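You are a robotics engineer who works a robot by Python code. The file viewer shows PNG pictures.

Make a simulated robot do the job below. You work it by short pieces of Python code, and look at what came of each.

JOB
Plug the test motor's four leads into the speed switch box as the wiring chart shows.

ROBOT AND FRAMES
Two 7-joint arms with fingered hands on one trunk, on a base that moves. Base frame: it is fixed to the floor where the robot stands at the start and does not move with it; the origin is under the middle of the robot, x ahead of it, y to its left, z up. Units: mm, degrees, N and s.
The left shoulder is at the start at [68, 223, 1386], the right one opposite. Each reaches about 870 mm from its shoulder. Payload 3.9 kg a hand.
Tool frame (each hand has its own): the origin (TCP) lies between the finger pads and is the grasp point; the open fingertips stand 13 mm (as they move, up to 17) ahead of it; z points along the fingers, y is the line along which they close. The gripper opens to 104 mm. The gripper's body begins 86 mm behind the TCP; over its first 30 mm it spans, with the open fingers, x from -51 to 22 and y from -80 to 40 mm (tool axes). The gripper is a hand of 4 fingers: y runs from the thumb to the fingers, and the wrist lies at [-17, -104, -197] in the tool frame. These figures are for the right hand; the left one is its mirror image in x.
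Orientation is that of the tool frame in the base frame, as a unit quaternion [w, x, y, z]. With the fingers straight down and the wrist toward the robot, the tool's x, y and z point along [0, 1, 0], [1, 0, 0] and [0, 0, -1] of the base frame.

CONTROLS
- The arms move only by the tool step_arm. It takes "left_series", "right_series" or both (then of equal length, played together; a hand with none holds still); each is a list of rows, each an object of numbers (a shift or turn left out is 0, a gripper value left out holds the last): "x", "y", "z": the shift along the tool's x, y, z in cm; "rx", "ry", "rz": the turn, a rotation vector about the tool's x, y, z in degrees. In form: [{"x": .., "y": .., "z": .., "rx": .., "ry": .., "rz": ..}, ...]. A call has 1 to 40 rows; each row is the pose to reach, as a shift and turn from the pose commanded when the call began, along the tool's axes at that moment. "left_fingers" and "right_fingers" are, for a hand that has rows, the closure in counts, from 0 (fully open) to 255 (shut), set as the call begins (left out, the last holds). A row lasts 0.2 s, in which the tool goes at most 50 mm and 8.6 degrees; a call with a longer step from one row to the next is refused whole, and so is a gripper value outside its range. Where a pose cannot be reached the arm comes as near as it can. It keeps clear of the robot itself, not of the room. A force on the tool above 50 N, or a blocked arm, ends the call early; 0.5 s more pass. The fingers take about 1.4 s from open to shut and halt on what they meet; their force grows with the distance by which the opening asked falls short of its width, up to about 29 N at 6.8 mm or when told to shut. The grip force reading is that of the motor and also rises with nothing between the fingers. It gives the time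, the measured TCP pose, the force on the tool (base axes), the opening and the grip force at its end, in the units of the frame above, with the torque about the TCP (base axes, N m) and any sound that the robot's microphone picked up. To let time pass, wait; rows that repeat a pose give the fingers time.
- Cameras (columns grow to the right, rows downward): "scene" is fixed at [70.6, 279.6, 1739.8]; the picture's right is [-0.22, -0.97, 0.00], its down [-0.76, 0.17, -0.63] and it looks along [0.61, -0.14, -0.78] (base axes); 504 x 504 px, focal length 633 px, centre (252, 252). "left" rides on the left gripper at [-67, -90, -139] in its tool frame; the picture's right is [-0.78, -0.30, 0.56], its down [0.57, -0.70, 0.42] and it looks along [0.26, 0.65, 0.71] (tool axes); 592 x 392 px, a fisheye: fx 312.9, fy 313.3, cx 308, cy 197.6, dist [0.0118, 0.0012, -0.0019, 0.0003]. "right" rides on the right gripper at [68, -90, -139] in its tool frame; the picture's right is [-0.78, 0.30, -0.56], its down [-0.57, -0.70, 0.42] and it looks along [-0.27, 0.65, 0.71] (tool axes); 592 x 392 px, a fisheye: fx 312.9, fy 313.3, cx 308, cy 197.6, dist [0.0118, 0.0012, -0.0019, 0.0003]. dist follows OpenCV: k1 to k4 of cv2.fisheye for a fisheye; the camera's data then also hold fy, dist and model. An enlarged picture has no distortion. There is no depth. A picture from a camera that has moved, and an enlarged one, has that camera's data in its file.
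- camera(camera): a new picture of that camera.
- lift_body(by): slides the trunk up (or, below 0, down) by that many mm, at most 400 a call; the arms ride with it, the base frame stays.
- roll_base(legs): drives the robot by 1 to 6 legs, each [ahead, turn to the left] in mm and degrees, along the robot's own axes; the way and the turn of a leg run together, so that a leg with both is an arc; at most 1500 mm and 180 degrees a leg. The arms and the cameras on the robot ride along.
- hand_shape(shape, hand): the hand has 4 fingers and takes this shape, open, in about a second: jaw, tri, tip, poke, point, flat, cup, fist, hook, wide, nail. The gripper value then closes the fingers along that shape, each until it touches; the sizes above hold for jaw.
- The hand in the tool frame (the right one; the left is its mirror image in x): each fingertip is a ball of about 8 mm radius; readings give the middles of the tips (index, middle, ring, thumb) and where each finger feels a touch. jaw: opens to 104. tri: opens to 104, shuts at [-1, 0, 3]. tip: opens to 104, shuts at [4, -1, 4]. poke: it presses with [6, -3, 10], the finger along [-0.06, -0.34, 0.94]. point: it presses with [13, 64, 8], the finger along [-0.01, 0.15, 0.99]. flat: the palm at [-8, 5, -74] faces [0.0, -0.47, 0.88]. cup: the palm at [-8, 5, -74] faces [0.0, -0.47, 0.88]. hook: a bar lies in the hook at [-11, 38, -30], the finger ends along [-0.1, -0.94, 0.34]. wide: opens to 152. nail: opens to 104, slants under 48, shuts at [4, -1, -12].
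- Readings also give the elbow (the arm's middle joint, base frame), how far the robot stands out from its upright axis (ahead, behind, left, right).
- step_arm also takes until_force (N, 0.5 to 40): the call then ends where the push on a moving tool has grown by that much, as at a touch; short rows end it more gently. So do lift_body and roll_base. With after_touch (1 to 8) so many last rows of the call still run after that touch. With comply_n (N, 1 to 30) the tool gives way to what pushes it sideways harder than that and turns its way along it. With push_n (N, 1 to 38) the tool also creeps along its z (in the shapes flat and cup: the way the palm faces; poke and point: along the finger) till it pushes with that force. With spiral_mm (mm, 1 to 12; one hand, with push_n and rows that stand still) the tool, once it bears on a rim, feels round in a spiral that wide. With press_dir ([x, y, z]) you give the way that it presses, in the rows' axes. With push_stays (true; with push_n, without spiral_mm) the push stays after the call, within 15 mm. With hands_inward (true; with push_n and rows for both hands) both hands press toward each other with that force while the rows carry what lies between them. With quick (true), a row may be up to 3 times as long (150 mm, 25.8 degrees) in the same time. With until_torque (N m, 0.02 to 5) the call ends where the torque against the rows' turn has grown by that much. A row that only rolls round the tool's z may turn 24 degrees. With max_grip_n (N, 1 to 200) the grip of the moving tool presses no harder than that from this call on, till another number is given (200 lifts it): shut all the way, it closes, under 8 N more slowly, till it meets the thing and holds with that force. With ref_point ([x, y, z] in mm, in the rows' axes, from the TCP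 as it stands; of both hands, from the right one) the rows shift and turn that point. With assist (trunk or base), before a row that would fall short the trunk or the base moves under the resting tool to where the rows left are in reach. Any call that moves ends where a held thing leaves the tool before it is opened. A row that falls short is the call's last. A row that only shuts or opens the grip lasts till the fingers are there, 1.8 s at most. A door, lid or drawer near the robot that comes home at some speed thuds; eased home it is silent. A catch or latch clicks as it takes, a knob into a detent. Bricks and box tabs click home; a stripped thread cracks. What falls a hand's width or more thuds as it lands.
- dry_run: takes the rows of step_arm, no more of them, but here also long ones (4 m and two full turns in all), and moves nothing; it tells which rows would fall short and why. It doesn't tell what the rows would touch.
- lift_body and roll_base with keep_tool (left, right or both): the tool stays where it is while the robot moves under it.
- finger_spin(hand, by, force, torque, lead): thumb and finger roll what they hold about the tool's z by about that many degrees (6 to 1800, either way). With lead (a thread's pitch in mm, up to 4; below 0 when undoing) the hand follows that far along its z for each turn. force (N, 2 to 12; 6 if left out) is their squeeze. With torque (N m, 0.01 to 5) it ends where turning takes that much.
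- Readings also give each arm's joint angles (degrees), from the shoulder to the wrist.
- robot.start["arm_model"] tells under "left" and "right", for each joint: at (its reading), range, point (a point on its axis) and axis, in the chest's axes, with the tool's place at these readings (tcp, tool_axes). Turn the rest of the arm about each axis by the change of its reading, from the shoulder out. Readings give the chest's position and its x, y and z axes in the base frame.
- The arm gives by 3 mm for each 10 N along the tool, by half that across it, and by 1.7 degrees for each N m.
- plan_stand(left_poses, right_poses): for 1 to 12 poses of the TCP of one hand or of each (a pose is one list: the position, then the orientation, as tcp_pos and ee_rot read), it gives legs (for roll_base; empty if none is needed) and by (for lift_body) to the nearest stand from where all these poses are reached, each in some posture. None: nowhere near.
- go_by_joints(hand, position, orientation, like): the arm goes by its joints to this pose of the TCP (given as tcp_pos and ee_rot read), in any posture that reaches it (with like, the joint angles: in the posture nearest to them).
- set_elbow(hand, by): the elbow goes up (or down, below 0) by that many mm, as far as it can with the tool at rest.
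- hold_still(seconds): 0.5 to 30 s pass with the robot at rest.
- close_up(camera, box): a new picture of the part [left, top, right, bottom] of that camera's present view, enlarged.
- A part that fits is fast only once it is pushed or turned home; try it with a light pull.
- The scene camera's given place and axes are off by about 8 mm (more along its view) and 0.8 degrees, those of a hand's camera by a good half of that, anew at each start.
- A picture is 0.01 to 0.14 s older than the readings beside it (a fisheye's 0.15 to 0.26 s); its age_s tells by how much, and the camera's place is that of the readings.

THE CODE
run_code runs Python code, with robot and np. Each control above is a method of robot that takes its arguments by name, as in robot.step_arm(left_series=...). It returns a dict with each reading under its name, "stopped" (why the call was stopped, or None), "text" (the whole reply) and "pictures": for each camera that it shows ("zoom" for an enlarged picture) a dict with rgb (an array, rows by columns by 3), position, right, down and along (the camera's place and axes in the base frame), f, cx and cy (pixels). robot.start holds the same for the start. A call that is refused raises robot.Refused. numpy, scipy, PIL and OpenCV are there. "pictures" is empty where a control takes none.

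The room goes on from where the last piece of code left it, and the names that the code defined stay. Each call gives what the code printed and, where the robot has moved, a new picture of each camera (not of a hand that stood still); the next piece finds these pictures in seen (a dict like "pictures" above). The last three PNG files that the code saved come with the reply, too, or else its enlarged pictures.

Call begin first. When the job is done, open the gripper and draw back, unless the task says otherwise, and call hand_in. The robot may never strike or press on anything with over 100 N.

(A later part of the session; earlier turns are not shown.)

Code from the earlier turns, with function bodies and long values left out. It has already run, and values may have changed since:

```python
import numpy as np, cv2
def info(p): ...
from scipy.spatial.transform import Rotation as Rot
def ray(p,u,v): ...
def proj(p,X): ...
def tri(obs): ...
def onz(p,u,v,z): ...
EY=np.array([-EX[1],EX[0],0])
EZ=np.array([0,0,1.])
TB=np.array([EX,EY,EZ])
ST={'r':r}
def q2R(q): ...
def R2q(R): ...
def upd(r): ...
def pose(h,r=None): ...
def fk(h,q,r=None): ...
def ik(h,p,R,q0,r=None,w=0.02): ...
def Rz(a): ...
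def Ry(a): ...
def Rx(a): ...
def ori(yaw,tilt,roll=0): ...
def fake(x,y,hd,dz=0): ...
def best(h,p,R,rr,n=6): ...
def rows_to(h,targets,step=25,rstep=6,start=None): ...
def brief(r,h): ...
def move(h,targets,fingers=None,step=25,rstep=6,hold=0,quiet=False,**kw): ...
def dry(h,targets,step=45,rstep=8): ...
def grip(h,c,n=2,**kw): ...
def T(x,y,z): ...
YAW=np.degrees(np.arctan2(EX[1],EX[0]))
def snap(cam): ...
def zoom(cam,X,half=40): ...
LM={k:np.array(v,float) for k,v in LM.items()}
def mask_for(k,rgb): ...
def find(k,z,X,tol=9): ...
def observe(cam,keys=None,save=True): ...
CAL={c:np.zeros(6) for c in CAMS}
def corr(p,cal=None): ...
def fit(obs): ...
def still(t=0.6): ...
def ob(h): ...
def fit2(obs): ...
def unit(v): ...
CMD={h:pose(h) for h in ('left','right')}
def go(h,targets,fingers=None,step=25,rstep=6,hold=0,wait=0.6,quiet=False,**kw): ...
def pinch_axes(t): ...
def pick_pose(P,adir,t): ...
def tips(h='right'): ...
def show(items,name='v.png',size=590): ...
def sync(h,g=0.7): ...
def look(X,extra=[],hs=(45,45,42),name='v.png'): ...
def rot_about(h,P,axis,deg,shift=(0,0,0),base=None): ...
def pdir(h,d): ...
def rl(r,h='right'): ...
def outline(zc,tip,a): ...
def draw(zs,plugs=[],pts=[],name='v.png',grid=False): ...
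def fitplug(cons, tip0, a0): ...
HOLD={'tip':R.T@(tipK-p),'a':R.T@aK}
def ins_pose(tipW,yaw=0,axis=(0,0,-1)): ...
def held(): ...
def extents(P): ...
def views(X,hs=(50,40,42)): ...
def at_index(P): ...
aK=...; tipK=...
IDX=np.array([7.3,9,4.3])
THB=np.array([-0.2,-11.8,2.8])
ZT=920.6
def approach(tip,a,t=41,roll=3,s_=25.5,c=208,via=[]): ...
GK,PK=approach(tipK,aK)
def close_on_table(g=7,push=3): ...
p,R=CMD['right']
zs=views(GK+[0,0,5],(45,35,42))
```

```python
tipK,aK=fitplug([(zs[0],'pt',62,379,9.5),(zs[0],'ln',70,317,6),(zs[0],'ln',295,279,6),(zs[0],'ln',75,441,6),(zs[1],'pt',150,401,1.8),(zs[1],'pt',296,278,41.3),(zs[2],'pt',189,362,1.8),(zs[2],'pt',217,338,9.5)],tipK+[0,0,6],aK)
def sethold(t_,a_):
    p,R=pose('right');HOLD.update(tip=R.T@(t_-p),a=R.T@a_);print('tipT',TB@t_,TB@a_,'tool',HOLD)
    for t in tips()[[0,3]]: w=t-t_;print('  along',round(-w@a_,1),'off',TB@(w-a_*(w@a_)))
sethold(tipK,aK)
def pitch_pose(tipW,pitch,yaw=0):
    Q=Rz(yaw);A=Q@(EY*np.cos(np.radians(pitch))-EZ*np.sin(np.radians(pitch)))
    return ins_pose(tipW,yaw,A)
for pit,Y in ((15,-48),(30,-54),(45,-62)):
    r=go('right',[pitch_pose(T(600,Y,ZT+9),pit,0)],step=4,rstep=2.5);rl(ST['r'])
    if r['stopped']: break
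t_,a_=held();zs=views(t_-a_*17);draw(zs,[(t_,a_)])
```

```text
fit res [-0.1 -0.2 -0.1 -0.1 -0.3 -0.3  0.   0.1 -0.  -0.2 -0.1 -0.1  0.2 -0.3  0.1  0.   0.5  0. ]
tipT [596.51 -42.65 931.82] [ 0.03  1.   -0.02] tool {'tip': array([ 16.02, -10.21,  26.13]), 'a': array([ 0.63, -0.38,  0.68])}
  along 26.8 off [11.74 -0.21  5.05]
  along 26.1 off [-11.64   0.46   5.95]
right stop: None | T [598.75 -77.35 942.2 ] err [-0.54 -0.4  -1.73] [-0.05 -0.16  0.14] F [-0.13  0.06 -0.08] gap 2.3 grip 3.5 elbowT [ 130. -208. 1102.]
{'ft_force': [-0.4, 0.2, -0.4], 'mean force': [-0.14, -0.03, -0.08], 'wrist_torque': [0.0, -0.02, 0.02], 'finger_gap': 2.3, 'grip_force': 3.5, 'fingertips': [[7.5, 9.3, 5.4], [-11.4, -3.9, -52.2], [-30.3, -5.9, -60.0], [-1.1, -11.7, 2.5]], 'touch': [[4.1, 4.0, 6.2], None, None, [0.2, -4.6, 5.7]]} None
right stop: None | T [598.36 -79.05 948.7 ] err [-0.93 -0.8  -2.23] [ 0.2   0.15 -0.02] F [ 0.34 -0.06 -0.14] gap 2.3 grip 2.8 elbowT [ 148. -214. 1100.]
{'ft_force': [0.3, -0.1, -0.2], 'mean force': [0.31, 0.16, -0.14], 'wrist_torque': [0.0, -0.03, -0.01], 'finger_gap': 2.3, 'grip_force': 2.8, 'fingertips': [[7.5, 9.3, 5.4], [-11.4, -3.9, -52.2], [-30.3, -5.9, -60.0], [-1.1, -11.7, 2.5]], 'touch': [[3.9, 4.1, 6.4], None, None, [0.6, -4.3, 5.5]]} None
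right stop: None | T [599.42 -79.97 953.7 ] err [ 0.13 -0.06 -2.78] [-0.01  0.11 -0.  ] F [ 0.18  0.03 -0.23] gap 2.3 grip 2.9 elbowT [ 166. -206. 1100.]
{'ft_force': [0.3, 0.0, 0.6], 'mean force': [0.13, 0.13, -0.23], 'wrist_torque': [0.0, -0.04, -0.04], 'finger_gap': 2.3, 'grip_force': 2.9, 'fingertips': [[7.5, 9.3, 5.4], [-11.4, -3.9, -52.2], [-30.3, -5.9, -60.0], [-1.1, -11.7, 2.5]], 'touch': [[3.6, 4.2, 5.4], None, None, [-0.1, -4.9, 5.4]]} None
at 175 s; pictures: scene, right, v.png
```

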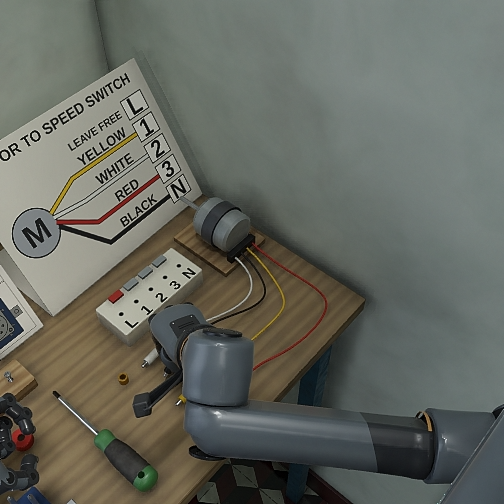

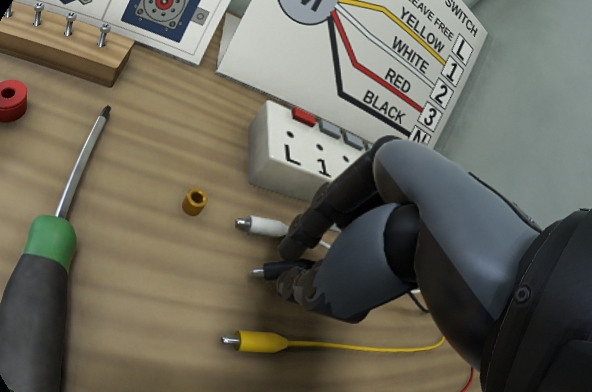

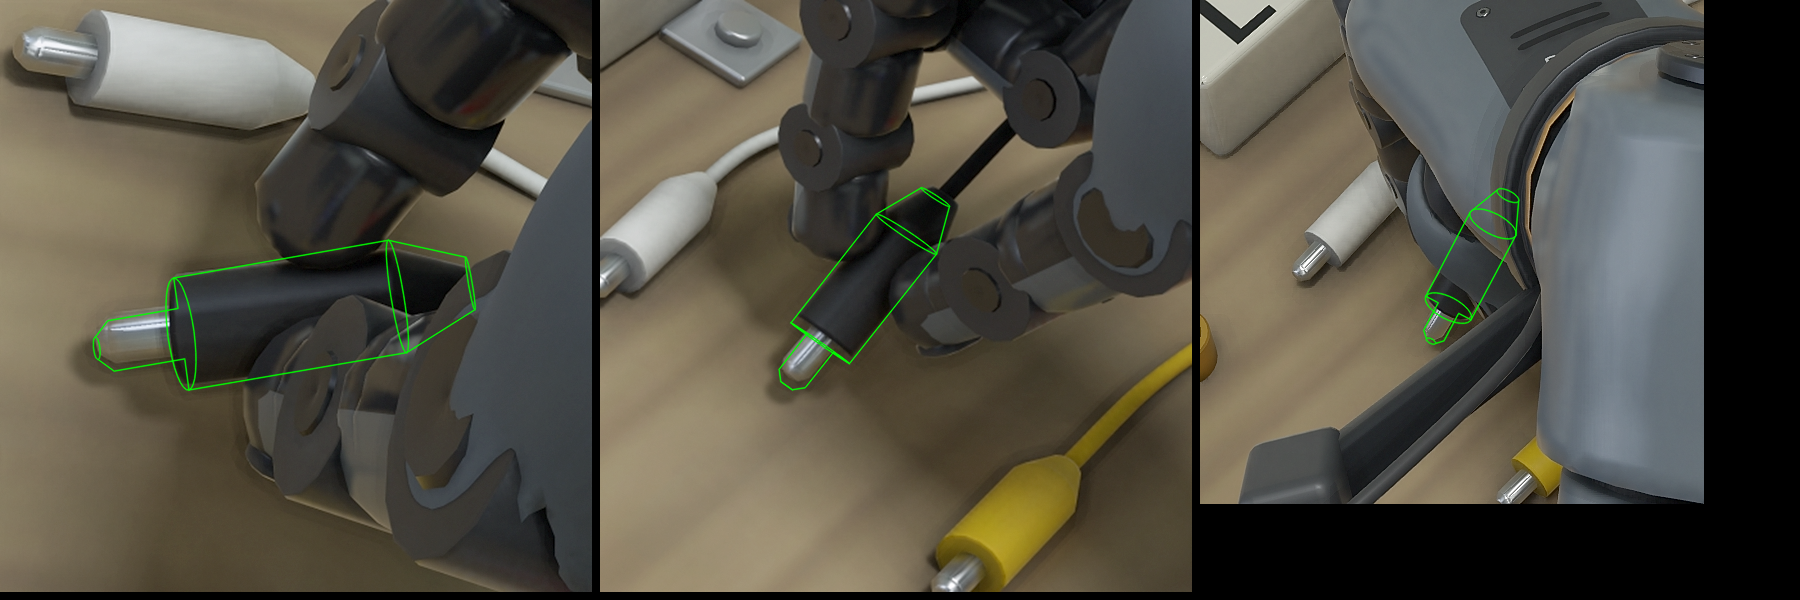

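```python
go('left',[(T(610,215,1075),ori(YAW-20,-35))])
sync('right',0.7)
for pit,Y in ((60,-78),(75,-96),(90,-115)):
    P=pitch_pose(T(603,Y,ZT+10),pit,0);extents(P)
    r=go('right',[P],step=4,rstep=2.5);rl(ST['r'])
    if r['stopped']: break
t_,a_=held();zs=views(t_-a_*17);draw(zs,[(t_,a_)])
```

```text
left stop: None | T [ 610.18  214.63 1075.3 ] err [ 0.18 -0.37  0.3 ] [ 0.04 -0.07  0.13] F [ 0.01  0.12 -0.35] gap 22.2 grip 0.0 elbowT [ 224.  468. 1171.]
   cam [ 531.   48. 1056.]   wrist [ 475.  -10. 1127.]   mcp [ 642.  -57. 1047.]   ringkn [ 606. -124. 1002.]   palm [ 571. -111. 1048.]   thumbbase [550. -28. 999.]   idxPIP [ 640.  -82. 1002.]
right stop: None | T [602.49 -89.95 961.5 ] err [ 0.2  -1.61  0.3 ] [-0.23 -0.17  0.04] F [0.03 0.06 0.06] gap 2.3 grip 2.8 elbowT [ 187. -201. 1100.]
{'ft_force': [-0.1, -0.4, 0.3], 'mean force': [-0.01, 0.07, 0.06], 'wrist_torque': [0.01, 0.01, 0.01], 'finger_gap': 2.3, 'grip_force': 2.8, 'fingertips': [[7.5, 9.3, 5.4], [-11.4, -3.9, -52.2], [-30.3, -5.9, -60.0], [-1.1, -11.7, 2.5]], 'touch': [[3.6, 3.9, 5.6], None, None, [0.1, -5.4, 5.4]]} None
   cam [ 531.   59. 1019.]   wrist [ 475.   20. 1103.]   mcp [ 642.  -46. 1038.]   ringkn [ 606. -122. 1012.]   palm [ 571.  -97. 1052.]   thumbbase [550. -30. 983.]   idxPIP [ 640.  -82. 1000.]
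right stop: None | T [602.45 -99.75 963.1 ] err [ 0.16 -1.68  0.26] [ 0.14 -0.23  0.02] F [-0.09  0.06  0.04] gap 2.3 grip 2.9 elbowT [ 213. -200. 1103.]
{'ft_force': [-0.1, 0.2, 0.1], 'mean force': [-0.11, -0.01, 0.04], 'wrist_torque': [0.0, 0.06, 0.0], 'finger_gap': 2.3, 'grip_force': 2.9, 'fingertips': [[7.5, 9.3, 5.4], [-11.4, -3.9, -52.2], [-30.3, -5.9, -60.0], [-1.1, -11.7, 2.5]], 'touch': [[4.2, 3.8, 5.9], None, None, [0.1, -4.5, 6.5]]} None
   cam [531.  57. 976.]   wrist [ 475.   42. 1067.]   mcp [ 642.  -39. 1021.]   ringkn [ 606. -119. 1016.]   palm [ 571.  -85. 1049.]   thumbbase [550. -37. 964.]   idxPIP [640. -83. 994.]
right stop: None | T [ 602.68 -109.87  962.1 ] err [ 0.39 -1.21 -0.17] [-0.11 -0.24 -0.03] F [-0.    0.03  0.13] gap 2.4 grip 2.9 elbowT [ 230. -197. 1102.]
{'ft_force': [-0.1, -0.1, 0.1], 'mean force': [-0.02, 0.02, 0.13], 'wrist_torque': [0.02, 0.0, -0.03], 'finger_gap': 2.4, 'grip_force': 2.9, 'fingertips': [[6.9, 8.1, 4.5], [-11.4, -3.9, -52.2], [-30.3, -5.9, -60.0], [-2.5, -12.3, 2.8]], 'touch': [[2.9, 4.4, 5.7], None, None, [-0.7, -5.1, 6.0]]} None
at 183 s; pictures: scene, right, left, v.png
```

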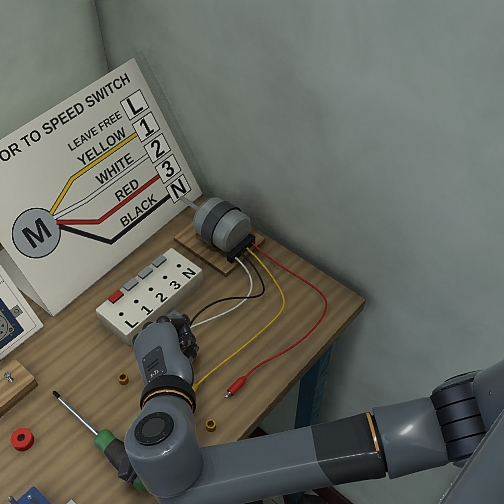

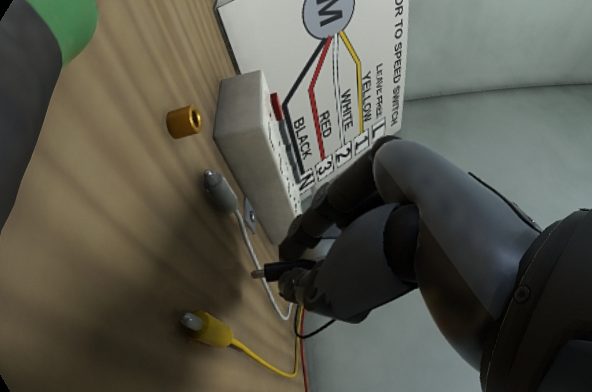

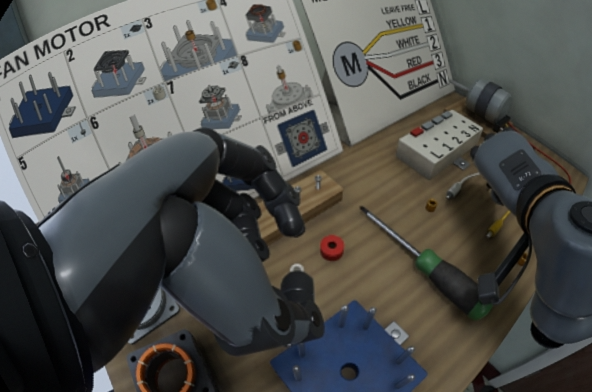

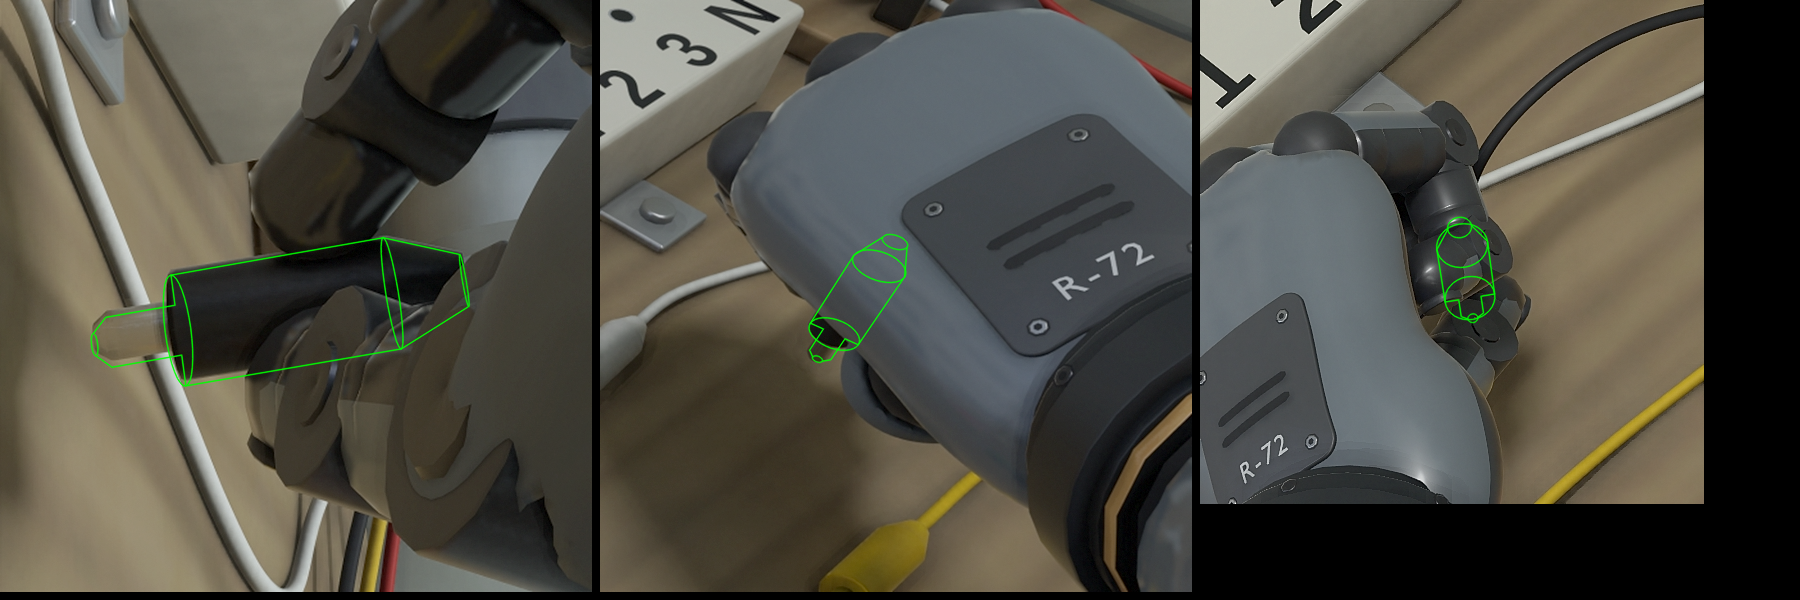

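```python
go('right',[pitch_pose(T(612,-130,968),90,10)],step=5,rstep=2);rl(ST['r'])
lp=snap('left');pl_,Rl=pose('left');lc=corr(lp)
CL=Rl.T@(lc['position']-pl_);AL=Rl.T@np.array([lc['right'],lc['down'],lc['along']]).T
LB=np.array([(0,0,0,15),(-10,35,-15,15),(0,-35,-10,15),(-20,40,-85,15),(40,40,-85,15),(38,26,-35,15),(45,0,-80,15),(-15,-50,-60,20),(17,-104,-197,75),(5,-60,-130,45),(-68,-90,-139,28)],float)
RB=np.array([(0,0,0,20),(20,40,-85,20),(-40,40,-85,20),(15,-50,-60,25),(-17,-104,-197,80),(-5,-60,-130,50),(73,-90,-139,30)],float)
Rpts=np.vstack([np.c_[(P[0]+RB[:,:3]@P[1].T),RB[:,3]] for P in (ins_pose(LM['1'],25),ins_pose(LM['N']+[0,0,15],25),ins_pose(LM['2']+[0,0,15],15))])
res=[]
for cam in [T(x,y,z) for x in (660,700,740) for y in (140,190,240) for z in (1030,1060,1090)]:
  for yw in range(-70,31,15):
    for tl_ in range(-100,-19,15):
      for ro in (-30,-15,0,15,30,45):
        R=ori(YAW+yw,tl_,ro);p=cam-R@CL;A=R@AL
        pc=dict(lc,position=cam,right=A[:,0],down=A[:,1],along=A[:,2]);u,v=proj(pc,LM['3'])
        if not(345<u<550 and 45<v<345): continue
        W=p+LB[:,:3]@R.T;WT=W@TB.T
        cl=min((WT[:,2]-LB[:,3]-1000).min(),(800-WT[:,0]-LB[:,3]).min(),(np.linalg.norm(W[:,None]-Rpts[None,:,:3],axis=2)-LB[:,3:4]-Rpts[None,:,3]).min())
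        if cl>8:
            d=TB@(cam-LM['3']);res.append((np.degrees(np.arctan2(-d[0],d[1]))+0.8*np.degrees(np.arcsin(d[2]/np.linalg.norm(d))),cl,TB@cam,yw,tl_,ro,p,R,(u,v)))
res.sort(key=lambda t:t[0]-0.1*t[1]);print(len(res))
q0=np.array(ST['r']['left_joint angles'])
for x in res[:14]:
    q,e_=ik('left',x[6],x[7],q0);print(round(x[0]),round(x[1]),x[2],x[3:6],(TB@x[6]).round(),np.round(x[8]),round(e_),q.round(),(TB@fk('left',q)[2][3]).round())
```

```text
right stop: None | T [ 609.14 -123.48  999.5 ] err [-1.06  0.39 -0.17] [-0.11 -0.12  0.26] F [-0.02 -0.22 -0.12] gap 2.3 grip 3.2 elbowT [ 212. -238. 1110.]
{'ft_force': [0.4, -1.2, 0.1], 'mean force': [0.12, -0.19, -0.12], 'wrist_torque': [-0.01, 0.02, 0.03], 'finger_gap': 2.3, 'grip_force': 3.2, 'fingertips': [[6.9, 8.1, 4.5], [-11.4, -3.9, -52.2], [-30.3, -5.9, -60.0], [-1.2, -12.9, 2.6]], 'touch': [[3.7, 3.8, 5.2], None, None, [0.2, -4.7, 5.4]]} None
0
at 186 s; pictures: scene, right
```

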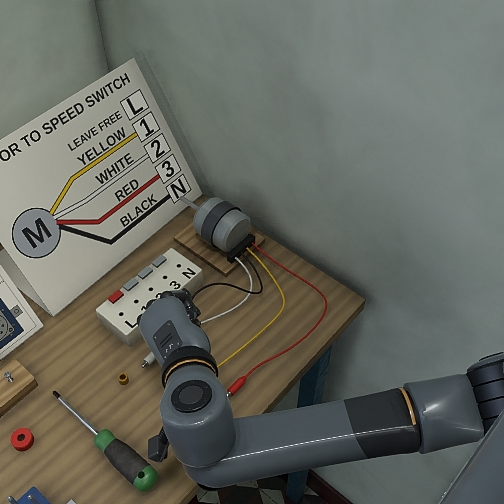

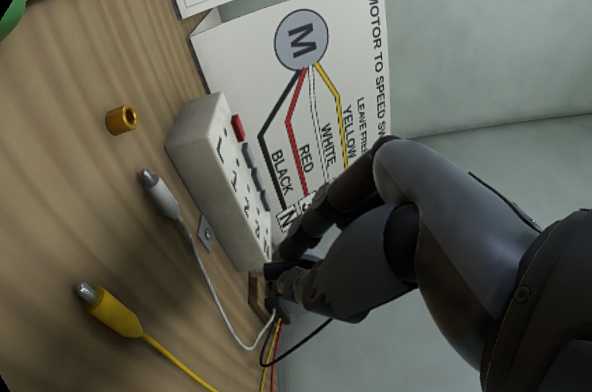

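```python
res=[]
for yw in range(-105,46,15):
  for tl_ in range(-135,31,15):
    for ro in (-60,-45,-30,-15,0,15,30,45,60):
      R=ori(YAW+yw,tl_,ro);A=R@AL
      for cam in [T(x,y,z) for x in (620,660,700,740) for y in (150,220,290) for z in (1050,1090,1130)]:
        p=cam-R@CL
        pc=dict(lc,position=cam,right=A[:,0],down=A[:,1],along=A[:,2]);u,v=proj(pc,LM['3'])
        if not((345<u<555 and 40<v<350) or (150<u<345 and 35<v<100)): continue
        W=p+LB[:,:3]@R.T;WT=W@TB.T
        cl=min((WT[:,2]-LB[:,3]-1000).min(),(800-WT[:,0]-LB[:,3]).min(),(np.linalg.norm(W[:,None]-Rpts[None,:,:3],axis=2)-LB[:,3:4]-Rpts[None,:,3]).min())
        if cl>8:
            d=TB@(cam-LM['3']);res.append((np.degrees(np.arctan2(-d[0],d[1]))+0.8*np.degrees(np.arcsin(d[2]/np.linalg.norm(d))),cl,TB@cam,yw,tl_,ro,p,R,(u,v)))
res.sort(key=lambda t:t[0]-0.1*t[1]);print(len(res));n=0
for x in res[:60]:
    q,e_=ik('left',x[6],x[7],q0)
    if e_<2:
        print(round(x[0]),round(x[1]),x[2],x[3:6],(TB@x[6]).round(),np.round(x[8]),round(e_),q.round(),(TB@fk('left',q)[2][3]).round());n+=1
    if n>15: break
```

```text
193
15 14 [ 660.  290. 1050.] (-75, 30, -60) [ 759.  146. 1093.] [492. 186.] 0 [  36.   12.   13.   57.  101.  -85. -117.] [ 367.  328. 1177.]
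18 14 [ 660.  220. 1050.] (-75, 30, -60) [ 759.   76. 1093.] [499. 196.] 0 [  36.    7.    8.   60.   99.  -78. -116.] [ 364.  300. 1170.]
20 24 [ 620.  290. 1050.] (-105, 30, -45) [ 655.  114. 1056.] [367. 291.] 0 [  30.   15.   -1.   70.  100.  -97. -112.] [ 342.  340. 1160.]
20 24 [ 620.  290. 1050.] (-90, 30, -45) [ 699.  129. 1056.] [399. 216.] 0 [  27.   16.    0.   73.   98.  -84. -110.] [ 330.  347. 1153.]
20 24 [ 620.  290. 1050.] (-75, 30, -45) [ 738.  155. 1056.] [432. 142.] 0 [  24.   16.    1.   77.   95.  -70. -106.] [ 314.  354. 1145.]
19 14 [ 660.  290. 1090.] (-75, 30, -60) [ 759.  146. 1133.] [515. 197.] 0 [  34.   13.   12.   66.  102.  -83. -110.] [ 361.  332. 1172.]
20 24 [ 620.  290. 1050.] (-90, 30, -60) [ 678.  126. 1093.] [444. 286.] 0 [  29.   11.    9.   67.  104.  -96. -112.] [ 339.  329. 1155.]
20 24 [ 620.  290. 1050.] (-75, 30, -60) [ 719.  146. 1093.] [480. 210.] 0 [  25.   11.   11.   73.  102.  -83. -112.] [ 322.  333. 1144.]
20 24 [ 620.  290. 1050.] (-60, 30, -60) [ 752.  177. 1093.] [514. 132.] 0 [  21.   11.   11.   79.   99.  -69. -111.] [ 301.  334. 1133.]
19 10 [ 660.  290. 1090.] (-90, 30, -30) [ 760.  143. 1061.] [385. 135.] 0 [  35.   21.   -8.   70.   90.  -73. -103.] [ 364.  360. 1183.]
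24 54 [ 620.  290. 1090.] (-75, 30, -60) [ 719.  146. 1133.] [503. 221.] 0 [  25.   12.   10.   80.  103.  -81. -105.] [ 319.  338. 1144.]
20 14 [ 620.  290. 1050.] (-90, 15, -60) [ 687.  126. 1077.] [422. 291.] 0 [  34.   11.   10.   57.  104.  -96. -103.] [ 359.  325. 1169.]
20 14 [ 620.  290. 1050.] (-75, 15, -60) [ 727.  149. 1077.] [476. 227.] 0 [  29.   11.   12.   64.  102.  -83. -102.] [ 339.  330. 1155.]
20 10 [ 620.  290. 1050.] (-60, 15, -60) [ 760.  181. 1077.] [529. 162.] 0 [  24.   11.   14.   71.  100.  -70. -101.] [ 316.  332. 1141.]
20 9 [ 620.  290. 1050.] (-60, 30, -45) [ 769.  190. 1056.] [465.  66.] 0 [  20.   18.    0.   83.   91.  -55. -101.] [ 295.  363. 1137.]
24 44 [ 620.  290. 1090.] (-90, 30, -45) [ 699.  129. 1096.] [422. 227.] 0 [  27.   17.    1.   80.   98.  -83. -103.] [ 329.  354. 1154.]
at 186 s; pictures: none, as the robot has not moved
```

```python
def leftcam(cam,yw,tl_,ro):
    R=ori(YAW+yw,tl_,ro);A=R@AL;p=cam-R@CL
    pc=dict(lc,position=cam,right=A[:,0],down=A[:,1],along=A[:,2])
    print([proj(pc,X).round().tolist() for X in (LM['N'],LM['1'],T(515,-120,926),T(557,-68,926),T(636,-75,926))])
    print(((p+LB[:,:3]@R.T)@TB.T).round().tolist());return p,R
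for o in [(T(660,270,1080),-75,30,-60),(T(660,270,1080),-90,30,-45),(T(660,270,1080),-90,25,-50)]: PL=leftcam(*o)
p,R=CMD['left'];print(np.degrees(Rot.from_matrix(R.T@PL[1]).magnitude()))
mid=(T(680,200,1200),PL[1]);up=(T(610,240,1180),R)
dry('left',[up,mid,PL])
q=q0
for f in np.linspace(0,1,6):
    Rf=R@Rot.from_rotvec(f*Rot.from_matrix(R.T@PL[1]).as_rotvec()).as_matrix();pf=up[0]+f*(mid[0]-up[0])
    q,e_=ik('left',pf,Rf,q);W=(pf+LB[:,:3]@Rf.T)@TB.T;print(q.round(),round(e_),W.min(0).round(),W.max(0).round())
```

```text
[[509.0, 193.0], [521.0, 208.0], [597.0, 72.0], [606.0, 100.0], [579.0, 168.0]]
[[759.0, 126.0, 1123.0], [733.0, 115.0, 1151.0], [764.0, 155.0, 1101.0], [691.0, 164.0, 1180.0], [741.0, 177.0, 1210.0], [766.0, 146.0, 1177.0], [759.0, 198.0, 1180.0], [732.0, 199.0, 1104.0], [711.0, 344.0, 1139.0], [719.0, 263.0, 1137.0], [663.0, 272.0, 1082.0]]
[[427.0, 199.0], [440.0, 213.0], [515.0, 85.0], [523.0, 111.0], [496.0, 174.0]]
[[739.0, 109.0, 1086.0], [713.0, 95.0, 1112.0], [748.0, 141.0, 1071.0], [678.0, 141.0, 1153.0], [730.0, 141.0, 1183.0], [751.0, 115.0, 1143.0], [750.0, 166.0, 1158.0], [723.0, 187.0, 1085.0], [721.0, 322.0, 1152.0], [719.0, 243.0, 1132.0], [663.0, 271.0, 1082.0]]
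[[437.0, 227.0], [448.0, 243.0], [535.0, 120.0], [541.0, 147.0], [508.0, 208.0]]
[[734.0, 107.0, 1092.0], [709.0, 96.0, 1121.0], [742.0, 137.0, 1074.0], [679.0, 146.0, 1161.0], [734.0, 146.0, 1186.0], [750.0, 117.0, 1147.0], [753.0, 168.0, 1158.0], [720.0, 185.0, 1086.0], [729.0, 324.0, 1142.0], [722.0, 245.0, 1128.0], [663.0, 271.0, 1082.0]]
96.77834645736793
every row is in reach
left fingertips at the last pose, as now bent (base frame): [[514.0, 510.0, 1108.0], [503.0, 552.0, 1121.0], [511.0, 568.0, 1132.0], [514.0, 542.0, 1086.0]]
[ 11.  47.  -2. 122.  76. -73.  27.] 0 [ 534.  228. 1180.] [ 675.  395. 1333.]
[ 10.  43.  -0. 120.  81. -68.   4.] 0 [ 521.  216. 1183.] [ 685.  403. 1313.]
[ 11.  38.   2. 115.  90. -67. -20.] 0 [ 522.  205. 1179.] [ 689.  412. 1293.]
[ 15.  33.   5. 108.  99. -72. -45.] 0 [ 537.  198. 1177.] [ 690.  418. 1284.]
[ 20.  29.   7.  98. 106. -80. -67.] 0 [ 567.  192. 1178.] [ 695.  420. 1289.]
[ 28.  26.   8.  86. 111. -90. -88.] 0 [ 610.  189. 1182.] [ 699.  418. 1294.]
at 186 s; pictures: scene
```

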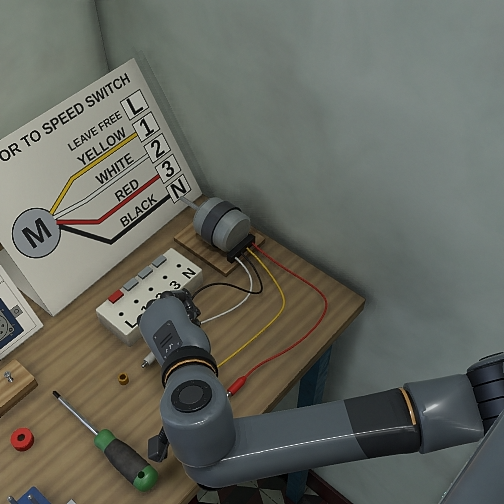

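```python
PL=leftcam(T(650,270,1080),-90,30,-45)
go('left',[up,(T(680,180,1190),PL[1])],step=20,rstep=5)
go('left',[(PL[0]+[0,0,30],PL[1])],step=10,until_force=5)
rl(ST['r'])
```

```text
[[424.0, 205.0], [436.0, 220.0], [513.0, 92.0], [521.0, 119.0], [492.0, 182.0]]
[[729.0, 109.0, 1086.0], [703.0, 95.0, 1112.0], [738.0, 141.0, 1071.0], [668.0, 141.0, 1153.0], [720.0, 141.0, 1183.0], [741.0, 115.0, 1143.0], [740.0, 166.0, 1158.0], [713.0, 187.0, 1085.0], [711.0, 322.0, 1152.0], [709.0, 243.0, 1132.0], [653.0, 271.0, 1082.0]]
left stop: None | T [ 680.78  179.92 1189.4 ] err [ 0.78 -0.08 -0.6 ] [0.14 0.16 0.27] F [-0.2  -0.15  0.17] gap 22.2 grip 0.0 elbowT [ 317.  414. 1176.]
left stop: None | T [ 730.18  108.65 1116.9 ] err [ 0.82 -0.38  0.68] [0.07 0.2  0.39] F [ 0.54  0.07 -0.12] gap 22.2 grip 0.1 elbowT [ 360.  358. 1178.]
{'ft_force': [0.2, 0.4, -0.1], 'mean force': [-0.02, 0.3, -0.04], 'wrist_torque': [-0.02, -0.02, -0.02], 'finger_gap': 2.3, 'grip_force': 2.6, 'fingertips': [[6.9, 8.1, 4.5], [-11.4, -3.9, -52.2], [-30.3, -5.9, -60.0], [-1.2, -12.9, 2.6]], 'touch': [[3.3, 3.4, 5.8], None, None, [0.3, -4.4, 5.8]]} None
at 197 s; pictures: scene, left
```

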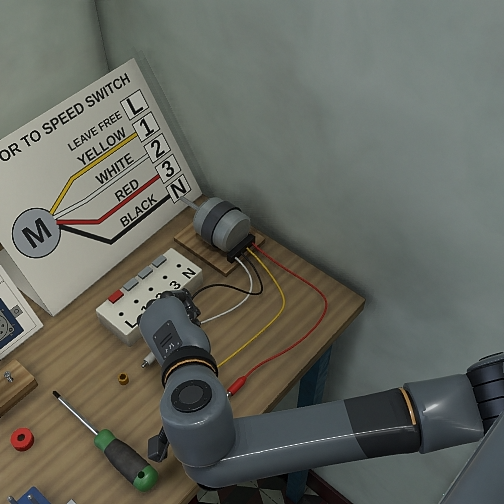

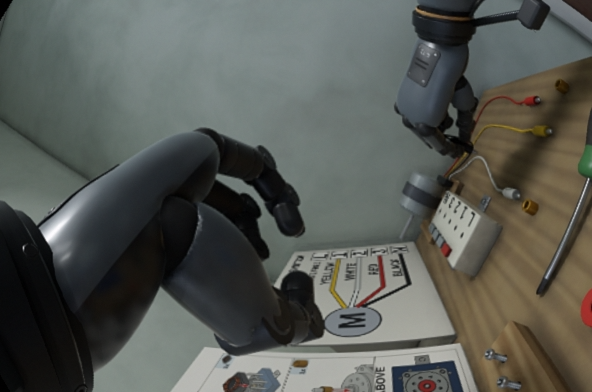

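```python
CAL['none']=np.zeros(6)
def upv(cam,X,half=32,N=590):
    p=snap(cam);pc=corr(p);dist=np.linalg.norm(X-pc['position'])
    al=unit(X-pc['position']);rt=unit(np.cross(al,EZ));dn=np.cross(al,rt)
    cs=np.array([proj(p,X+half*(i*rt+j*dn)+(p['position']-pc['position'])) for i in (-1,1) for j in (-1,1)])
    c=cs.mean(0);h=max(np.abs(cs-c).max()+3,12);H,W=p['rgb'].shape[:2]
    box=[int(max(c[0]-h,0)),int(max(c[1]-h,0)),int(min(c[0]+h,W)),int(min(c[1]+h,H))]
    z=robot.close_up(camera=cam,box=box)['pictures']['zoom'];z['cam']=cam;zc=corr(z)
    f=N/2*dist/half;Kv=np.array([[f,0,N/2],[0,f,N/2],[0,0,1]]);Kz=np.array([[zc['f'],0,zc['cx']],[0,zc['f'],zc['cy']],[0,0,1]])
    Hm=Kz@np.array([zc['right'],zc['down'],zc['along']])@np.array([rt,dn,al]).T@np.linalg.inv(Kv)
    im=cv2.warpPerspective(z['rgb'],Hm,(N,N),flags=cv2.INTER_CUBIC|cv2.WARP_INVERSE_MAP)
    return dict(rgb=im,position=zc['position'],right=rt,down=dn,along=al,f=f,cx=N/2,cy=N/2,cam='none',src=cam)
SK=[LM[k] for k in 'L123N']
go('left',[PL],step=10,until_force=5)
P=ins_pose(LM['N']+[0,0,9],25);extents(P)
r=go('right',[ins_pose(T(660,-170,968),18)],step=5,rstep=2);rl(ST['r'])
if not r['stopped']: r=go('right',[P],step=4,rstep=2,until_force=3);rl(ST['r'])
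t_,a_=held();X=LM['N']+[0,0,18]
zs=[upv('right',X,36),upv('left',X,36),upv('scene',X,90)];draw(zs,[(t_,a_)],SK)
```

```text
left stop: None | T [ 730.77  109.96 1086.8 ] err [1.41 0.92 0.58] [0.12 0.06 0.46] F [ 0.13 -0.09 -0.06] gap 22.2 grip 0.0 elbowT [ 362.  354. 1178.]
   cam [ 573.  -78. 1010.]   wrist [ 528. -116. 1101.]   mcp [ 713. -118. 1055.]   ringkn [ 715. -206. 1050.]   palm [ 669. -190. 1083.]   thumbbase [ 629. -156.  999.]   idxPIP [ 731. -159. 1029.]
right stop: None | T [ 657.33 -164.62  999.9 ] err [-0.04 -0.44  0.23] [ 0.05 -0.06 -0.05] F [ 0.28  0.26 -0.2 ] gap 6.1 grip 2.8 elbowT [ 222. -277. 1129.]
{'ft_force': [-0.8, -0.1, 0.3], 'mean force': [0.07, 0.38, -0.2], 'wrist_torque': [-0.02, -0.01, 0.03], 'finger_gap': 6.1, 'grip_force': 2.8, 'fingertips': [[6.9, 8.1, 4.5], [-11.4, -3.9, -52.2], [-30.3, -5.9, -60.0], [-1.0, -11.8, 3.0]], 'touch': [[4.3, 4.6, 6.1], None, None, [0.0, -5.1, 5.3]]} None
right stop: None | T [ 706.31 -198.62  997.1 ] err [-0.67 -0.4   0.55] [ 0.08 -0.11  0.25] F [-0.08  0.4  -0.49] gap 6.2 grip 3.1 elbowT [ 240. -302. 1144.]
{'ft_force': [-0.2, -0.6, -0.2], 'mean force': [-0.3, 0.27, -0.49], 'wrist_torque': [0.02, 0.0, -0.02], 'finger_gap': 6.2, 'grip_force': 3.1, 'fingertips': [[6.9, 8.1, 4.5], [-11.4, -3.9, -52.2], [-30.3, -5.9, -60.0], [-0.4, -11.4, 2.7]], 'touch': [[3.6, 3.9, 5.9], None, None, [-0.3, -4.7, 4.9]]} None
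at 207 s; pictures: scene, right, left, v.png
```

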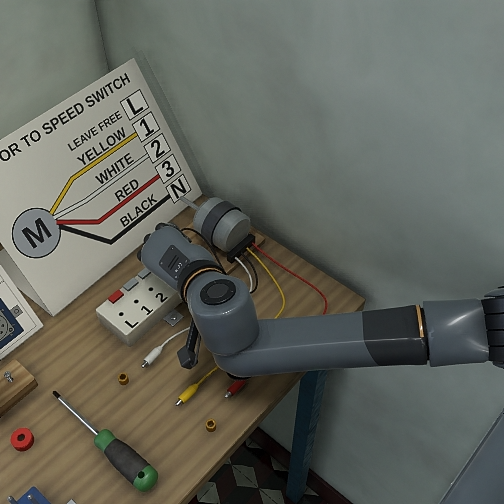

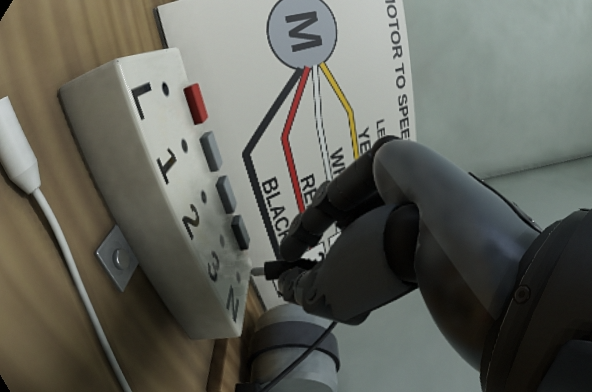

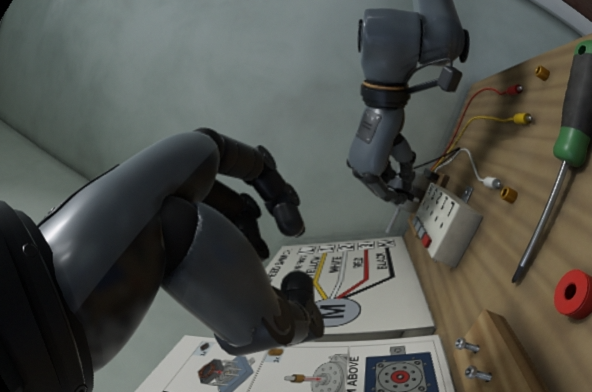

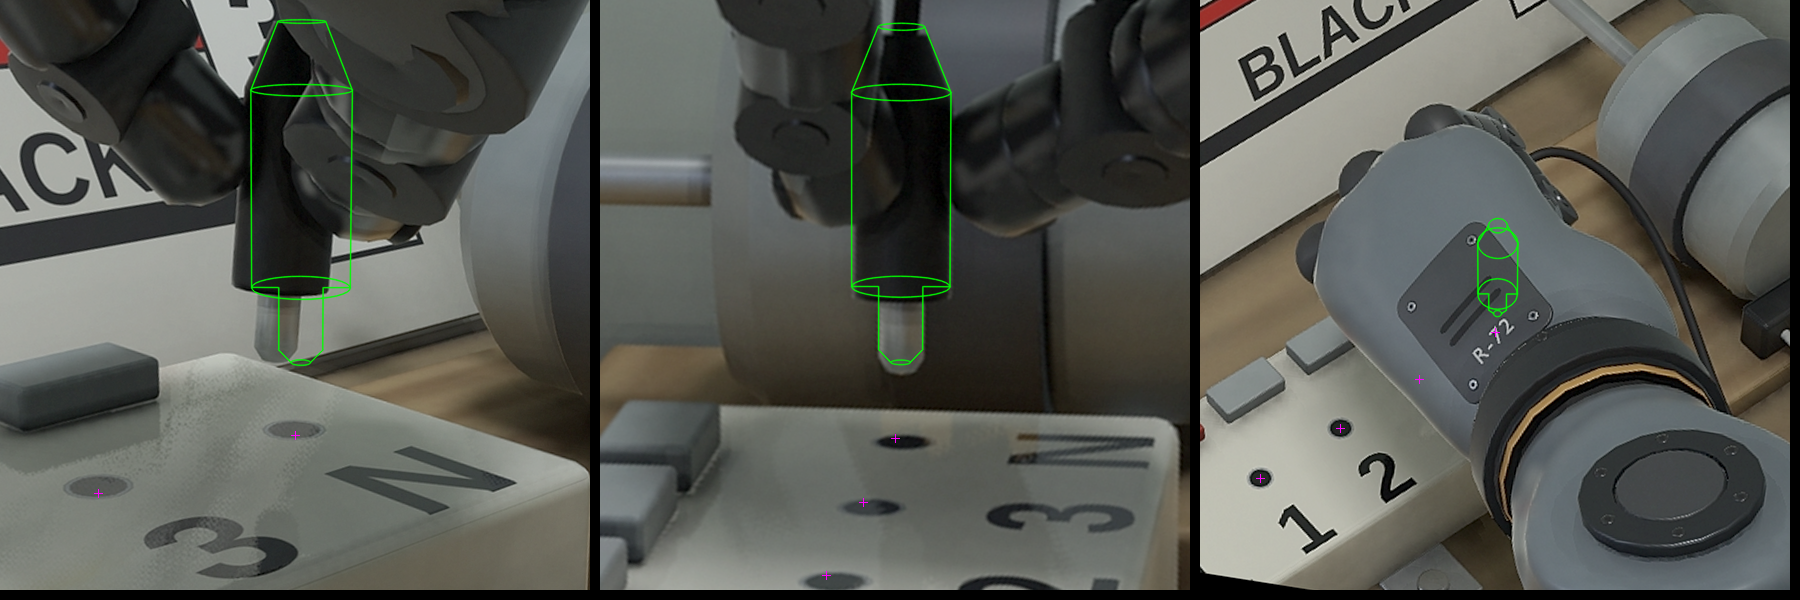

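```python
def align(z,X,uv):
    d=np.array(uv)-proj(z,X);z['cx']+=d[0];z['cy']+=d[1]
align(zs[0],LM['N'],(294,429));align(zs[1],LM['N'],(303,441))
t_,a_=fitplug([(zs[0],'pt',276,362,0),(zs[0],'pt',281,287,9.5),(zs[0],'ln',246,95,6),(zs[0],'ln',232,280,6),(zs[0],'ln',329,280,6),(zs[1],'pt',301,375,0),(zs[1],'pt',302,295,9.5),(zs[1],'pt',302,32,41.5)],t_,a_)
print('tip - socket',TB@(t_-LM['N']),'axis',TB@a_)
def rebase(t_,a_):
    p,R=CMD['right'];HOLD.update(tip=R.T@(t_-p),a=R.T@a_);print('tool',HOLD)
rebase(t_,a_)
draw(zs[:2],[(t_,a_)],SK,name='a.png')
r=go('right',[ins_pose(LM['N']+[0,0,3],25)],step=2,rstep=1.5,until_force=2);rl(ST['r'])
def cheld(): p,R=CMD['right'];return p+R@HOLD['tip'],R@HOLD['a']
t_,a_=cheld();X=LM['N']+[0,0,16]
zs=[upv('right',X,30),upv('left',X,30)];draw(zs,[],SK,name='b.png')
```

```text
fit res [-0.   0.1 -0.1  0.   0.   0.1 -0.1 -0.  -0.3 -0.  -0.   0.1  0.   0.1 -0.1 -0.  -0.  -0. ]
tip - socket [-0.22  3.33  9.3 ] axis [-0.01  0.12 -0.99]
tool {'tip': array([18.38, -9.58, 23.84]), 'a': array([ 0.72, -0.36,  0.6 ])}
right stop: None | T [ 705.17 -199.65  990.  ] err [-1.67 -1.82  0.27] [-0.13 -0.04  0.09] F [-0.31  0.7   0.09] gap 6.2 grip 3.3 elbowT [ 248. -293. 1142.]
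{'ft_force': [0.2, -0.2, 0.3], 'mean force': [-0.67, 0.38, 0.09], 'wrist_torque': [-0.01, 0.02, 0.01], 'finger_gap': 6.2, 'grip_force': 3.3, 'fingertips': [[6.9, 8.1, 4.5], [-11.4, -3.9, -52.2], [-30.3, -5.9, -60.0], [-0.4, -11.4, 2.7]], 'touch': [[3.7, 3.3, 5.9], None, None, [-0.2, -5.2, 5.4]]} None
at 209 s; pictures: scene, right, a.png, b.png
```

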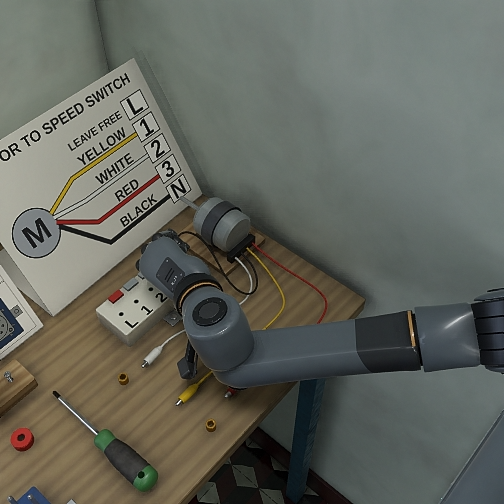

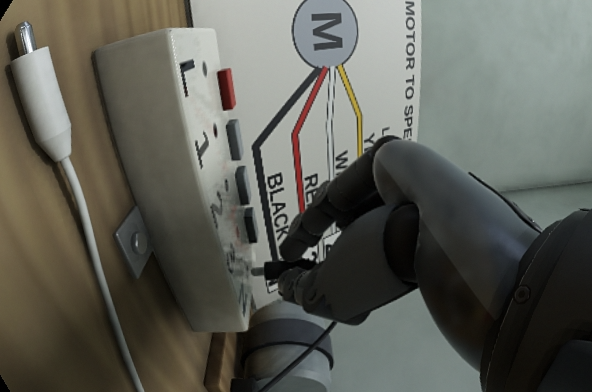

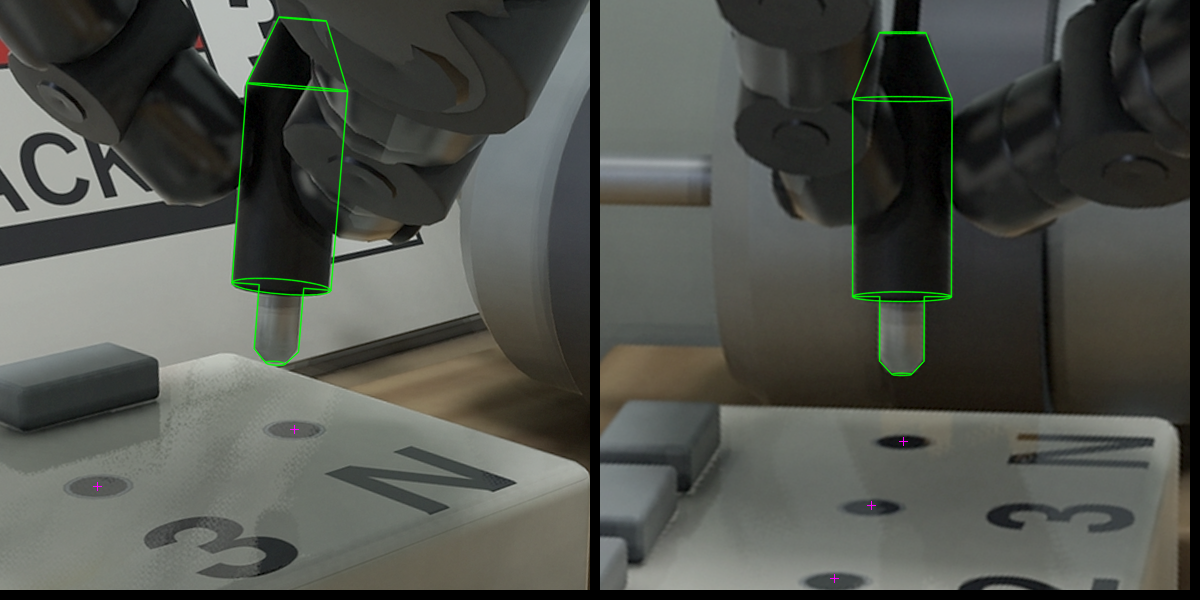

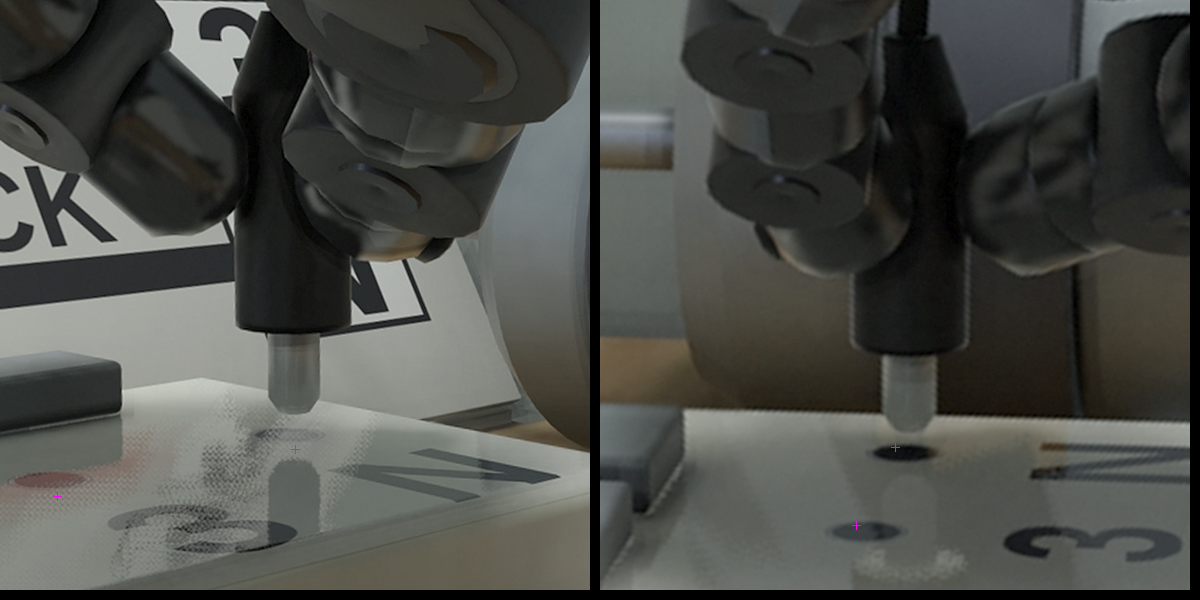

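```python
p,R=CMD['right']
go('right',[(p+T(0.5,0,0),R)])
p,R=CMD['right']
r=go('right',[(p+[0,0,-12],R)],step=0.6,until_force=2.5);rl(ST['r']);print(r['text'][-300:])
X=LM['N']+[0,0,12]
zs=[upv('right',X,30),upv('left',X,30)];draw(zs,[],SK,name='b.png')
```

```text
right stop: None | T [ 705.33 -199.77  989.8 ] err [-2.01 -1.94  0.07] [-0.13 -0.04  0.09] F [ 0.05 -0.19 -0.56] gap 6.2 grip 2.7 elbowT [ 248. -293. 1142.]
right stop: stopped in row 7 (right hand): the held thing left the tool; the commanded pose is now the measured one | T [ 706.35 -198.9   986.4 ] err [-1.   -1.07  8.67] [-0.13 -0.04  0.09] F [-0.17 -0.05  0.23] gap 0.0 grip 7.3 elbowT [ 247. -293. 1142.]
{'ft_force': [-0.5, -0.4, -0.5], 'mean force': [-0.11, -0.14, 0.23], 'wrist_torque': [-0.01, -0.01, 0.03], 'finger_gap': 0.0, 'grip_force': 7.3, 'fingertips': [[6.5, 2.2, 4.2], [-10.4, -3.7, -50.8], [-30.3, -6.1, -58.3], [-1.1, -5.7, 2.0]]} None
, heading: [32.7, 102.9, 35.8]
stands out: [671.0, 239.0, 357.0, 435.0]
chest position: [35.4, 102.7, 1385.5]
chest axes: [[0.8099, 0.5865, -0.0002], [-0.5865, 0.8099, 0.0], [0.0001, 0.0001, 1.0]]
stopped in row 7 (right hand): the held thing left the tool; the commanded pose is now the measured one
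at 213 s; pictures: scene, right, b.png
```

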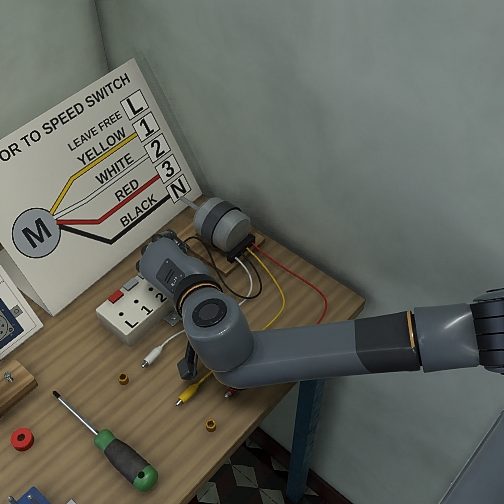

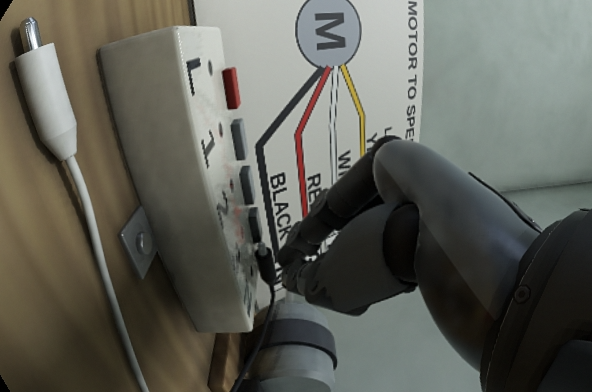

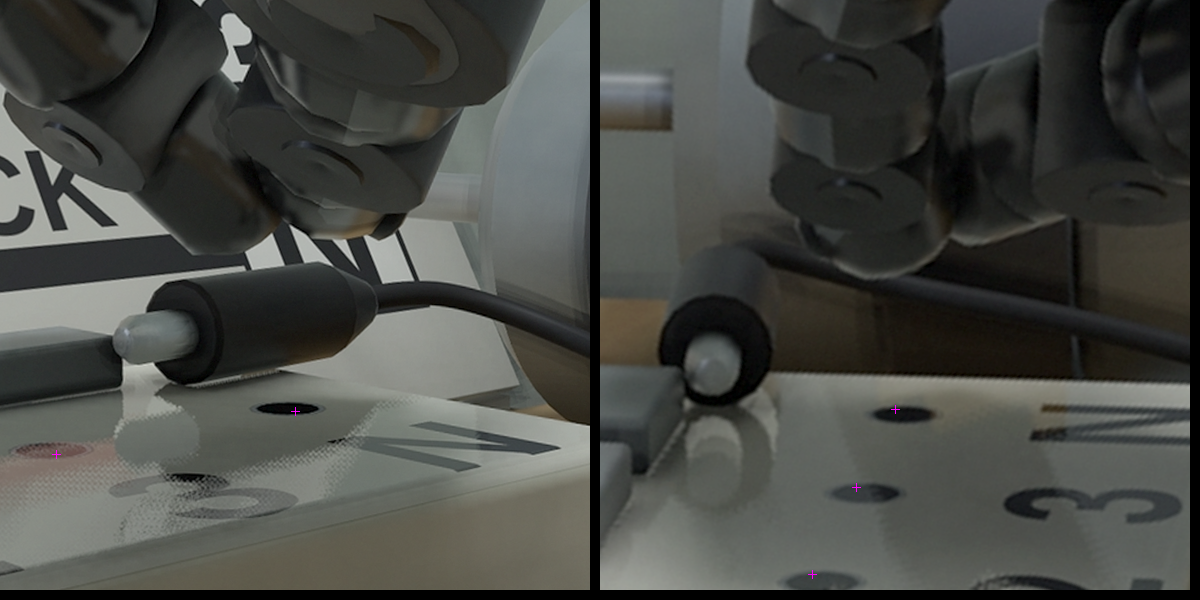

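```python
CMD['right']=pose('right');p,R=CMD['right']
go('right',[(p+[0,0,25],R)],step=8)
go('right',[(T(640,-150,1060),ori(YAW,-25)),(T(590,-150,1060),ori(YAW,0))],fingers=200)
X=T(728,-212,962)
zs=[upv('right',X,45),upv('left',X,45),upv('scene',X,60)];draw(zs,[],SK,name='b.png')
```

```text
right stop: None | T [ 706.17 -199.15 1011.  ] err [-0.18 -0.24 -0.4 ] [0. 0. 0.] F [-0.18 -0.11 -0.09] gap 0.0 grip 6.9 elbowT [ 246. -298. 1142.]
right stop: None | T [ 587.95 -149.1  1059.6 ] err [-2.05  0.9  -0.4 ] [-0.15  0.05  0.26] F [-0.15  0.21  0.19] gap 24.2 grip 0.1 elbowT [ 182. -256. 1111.]
at 218 s; pictures: scene, right, b.png
```

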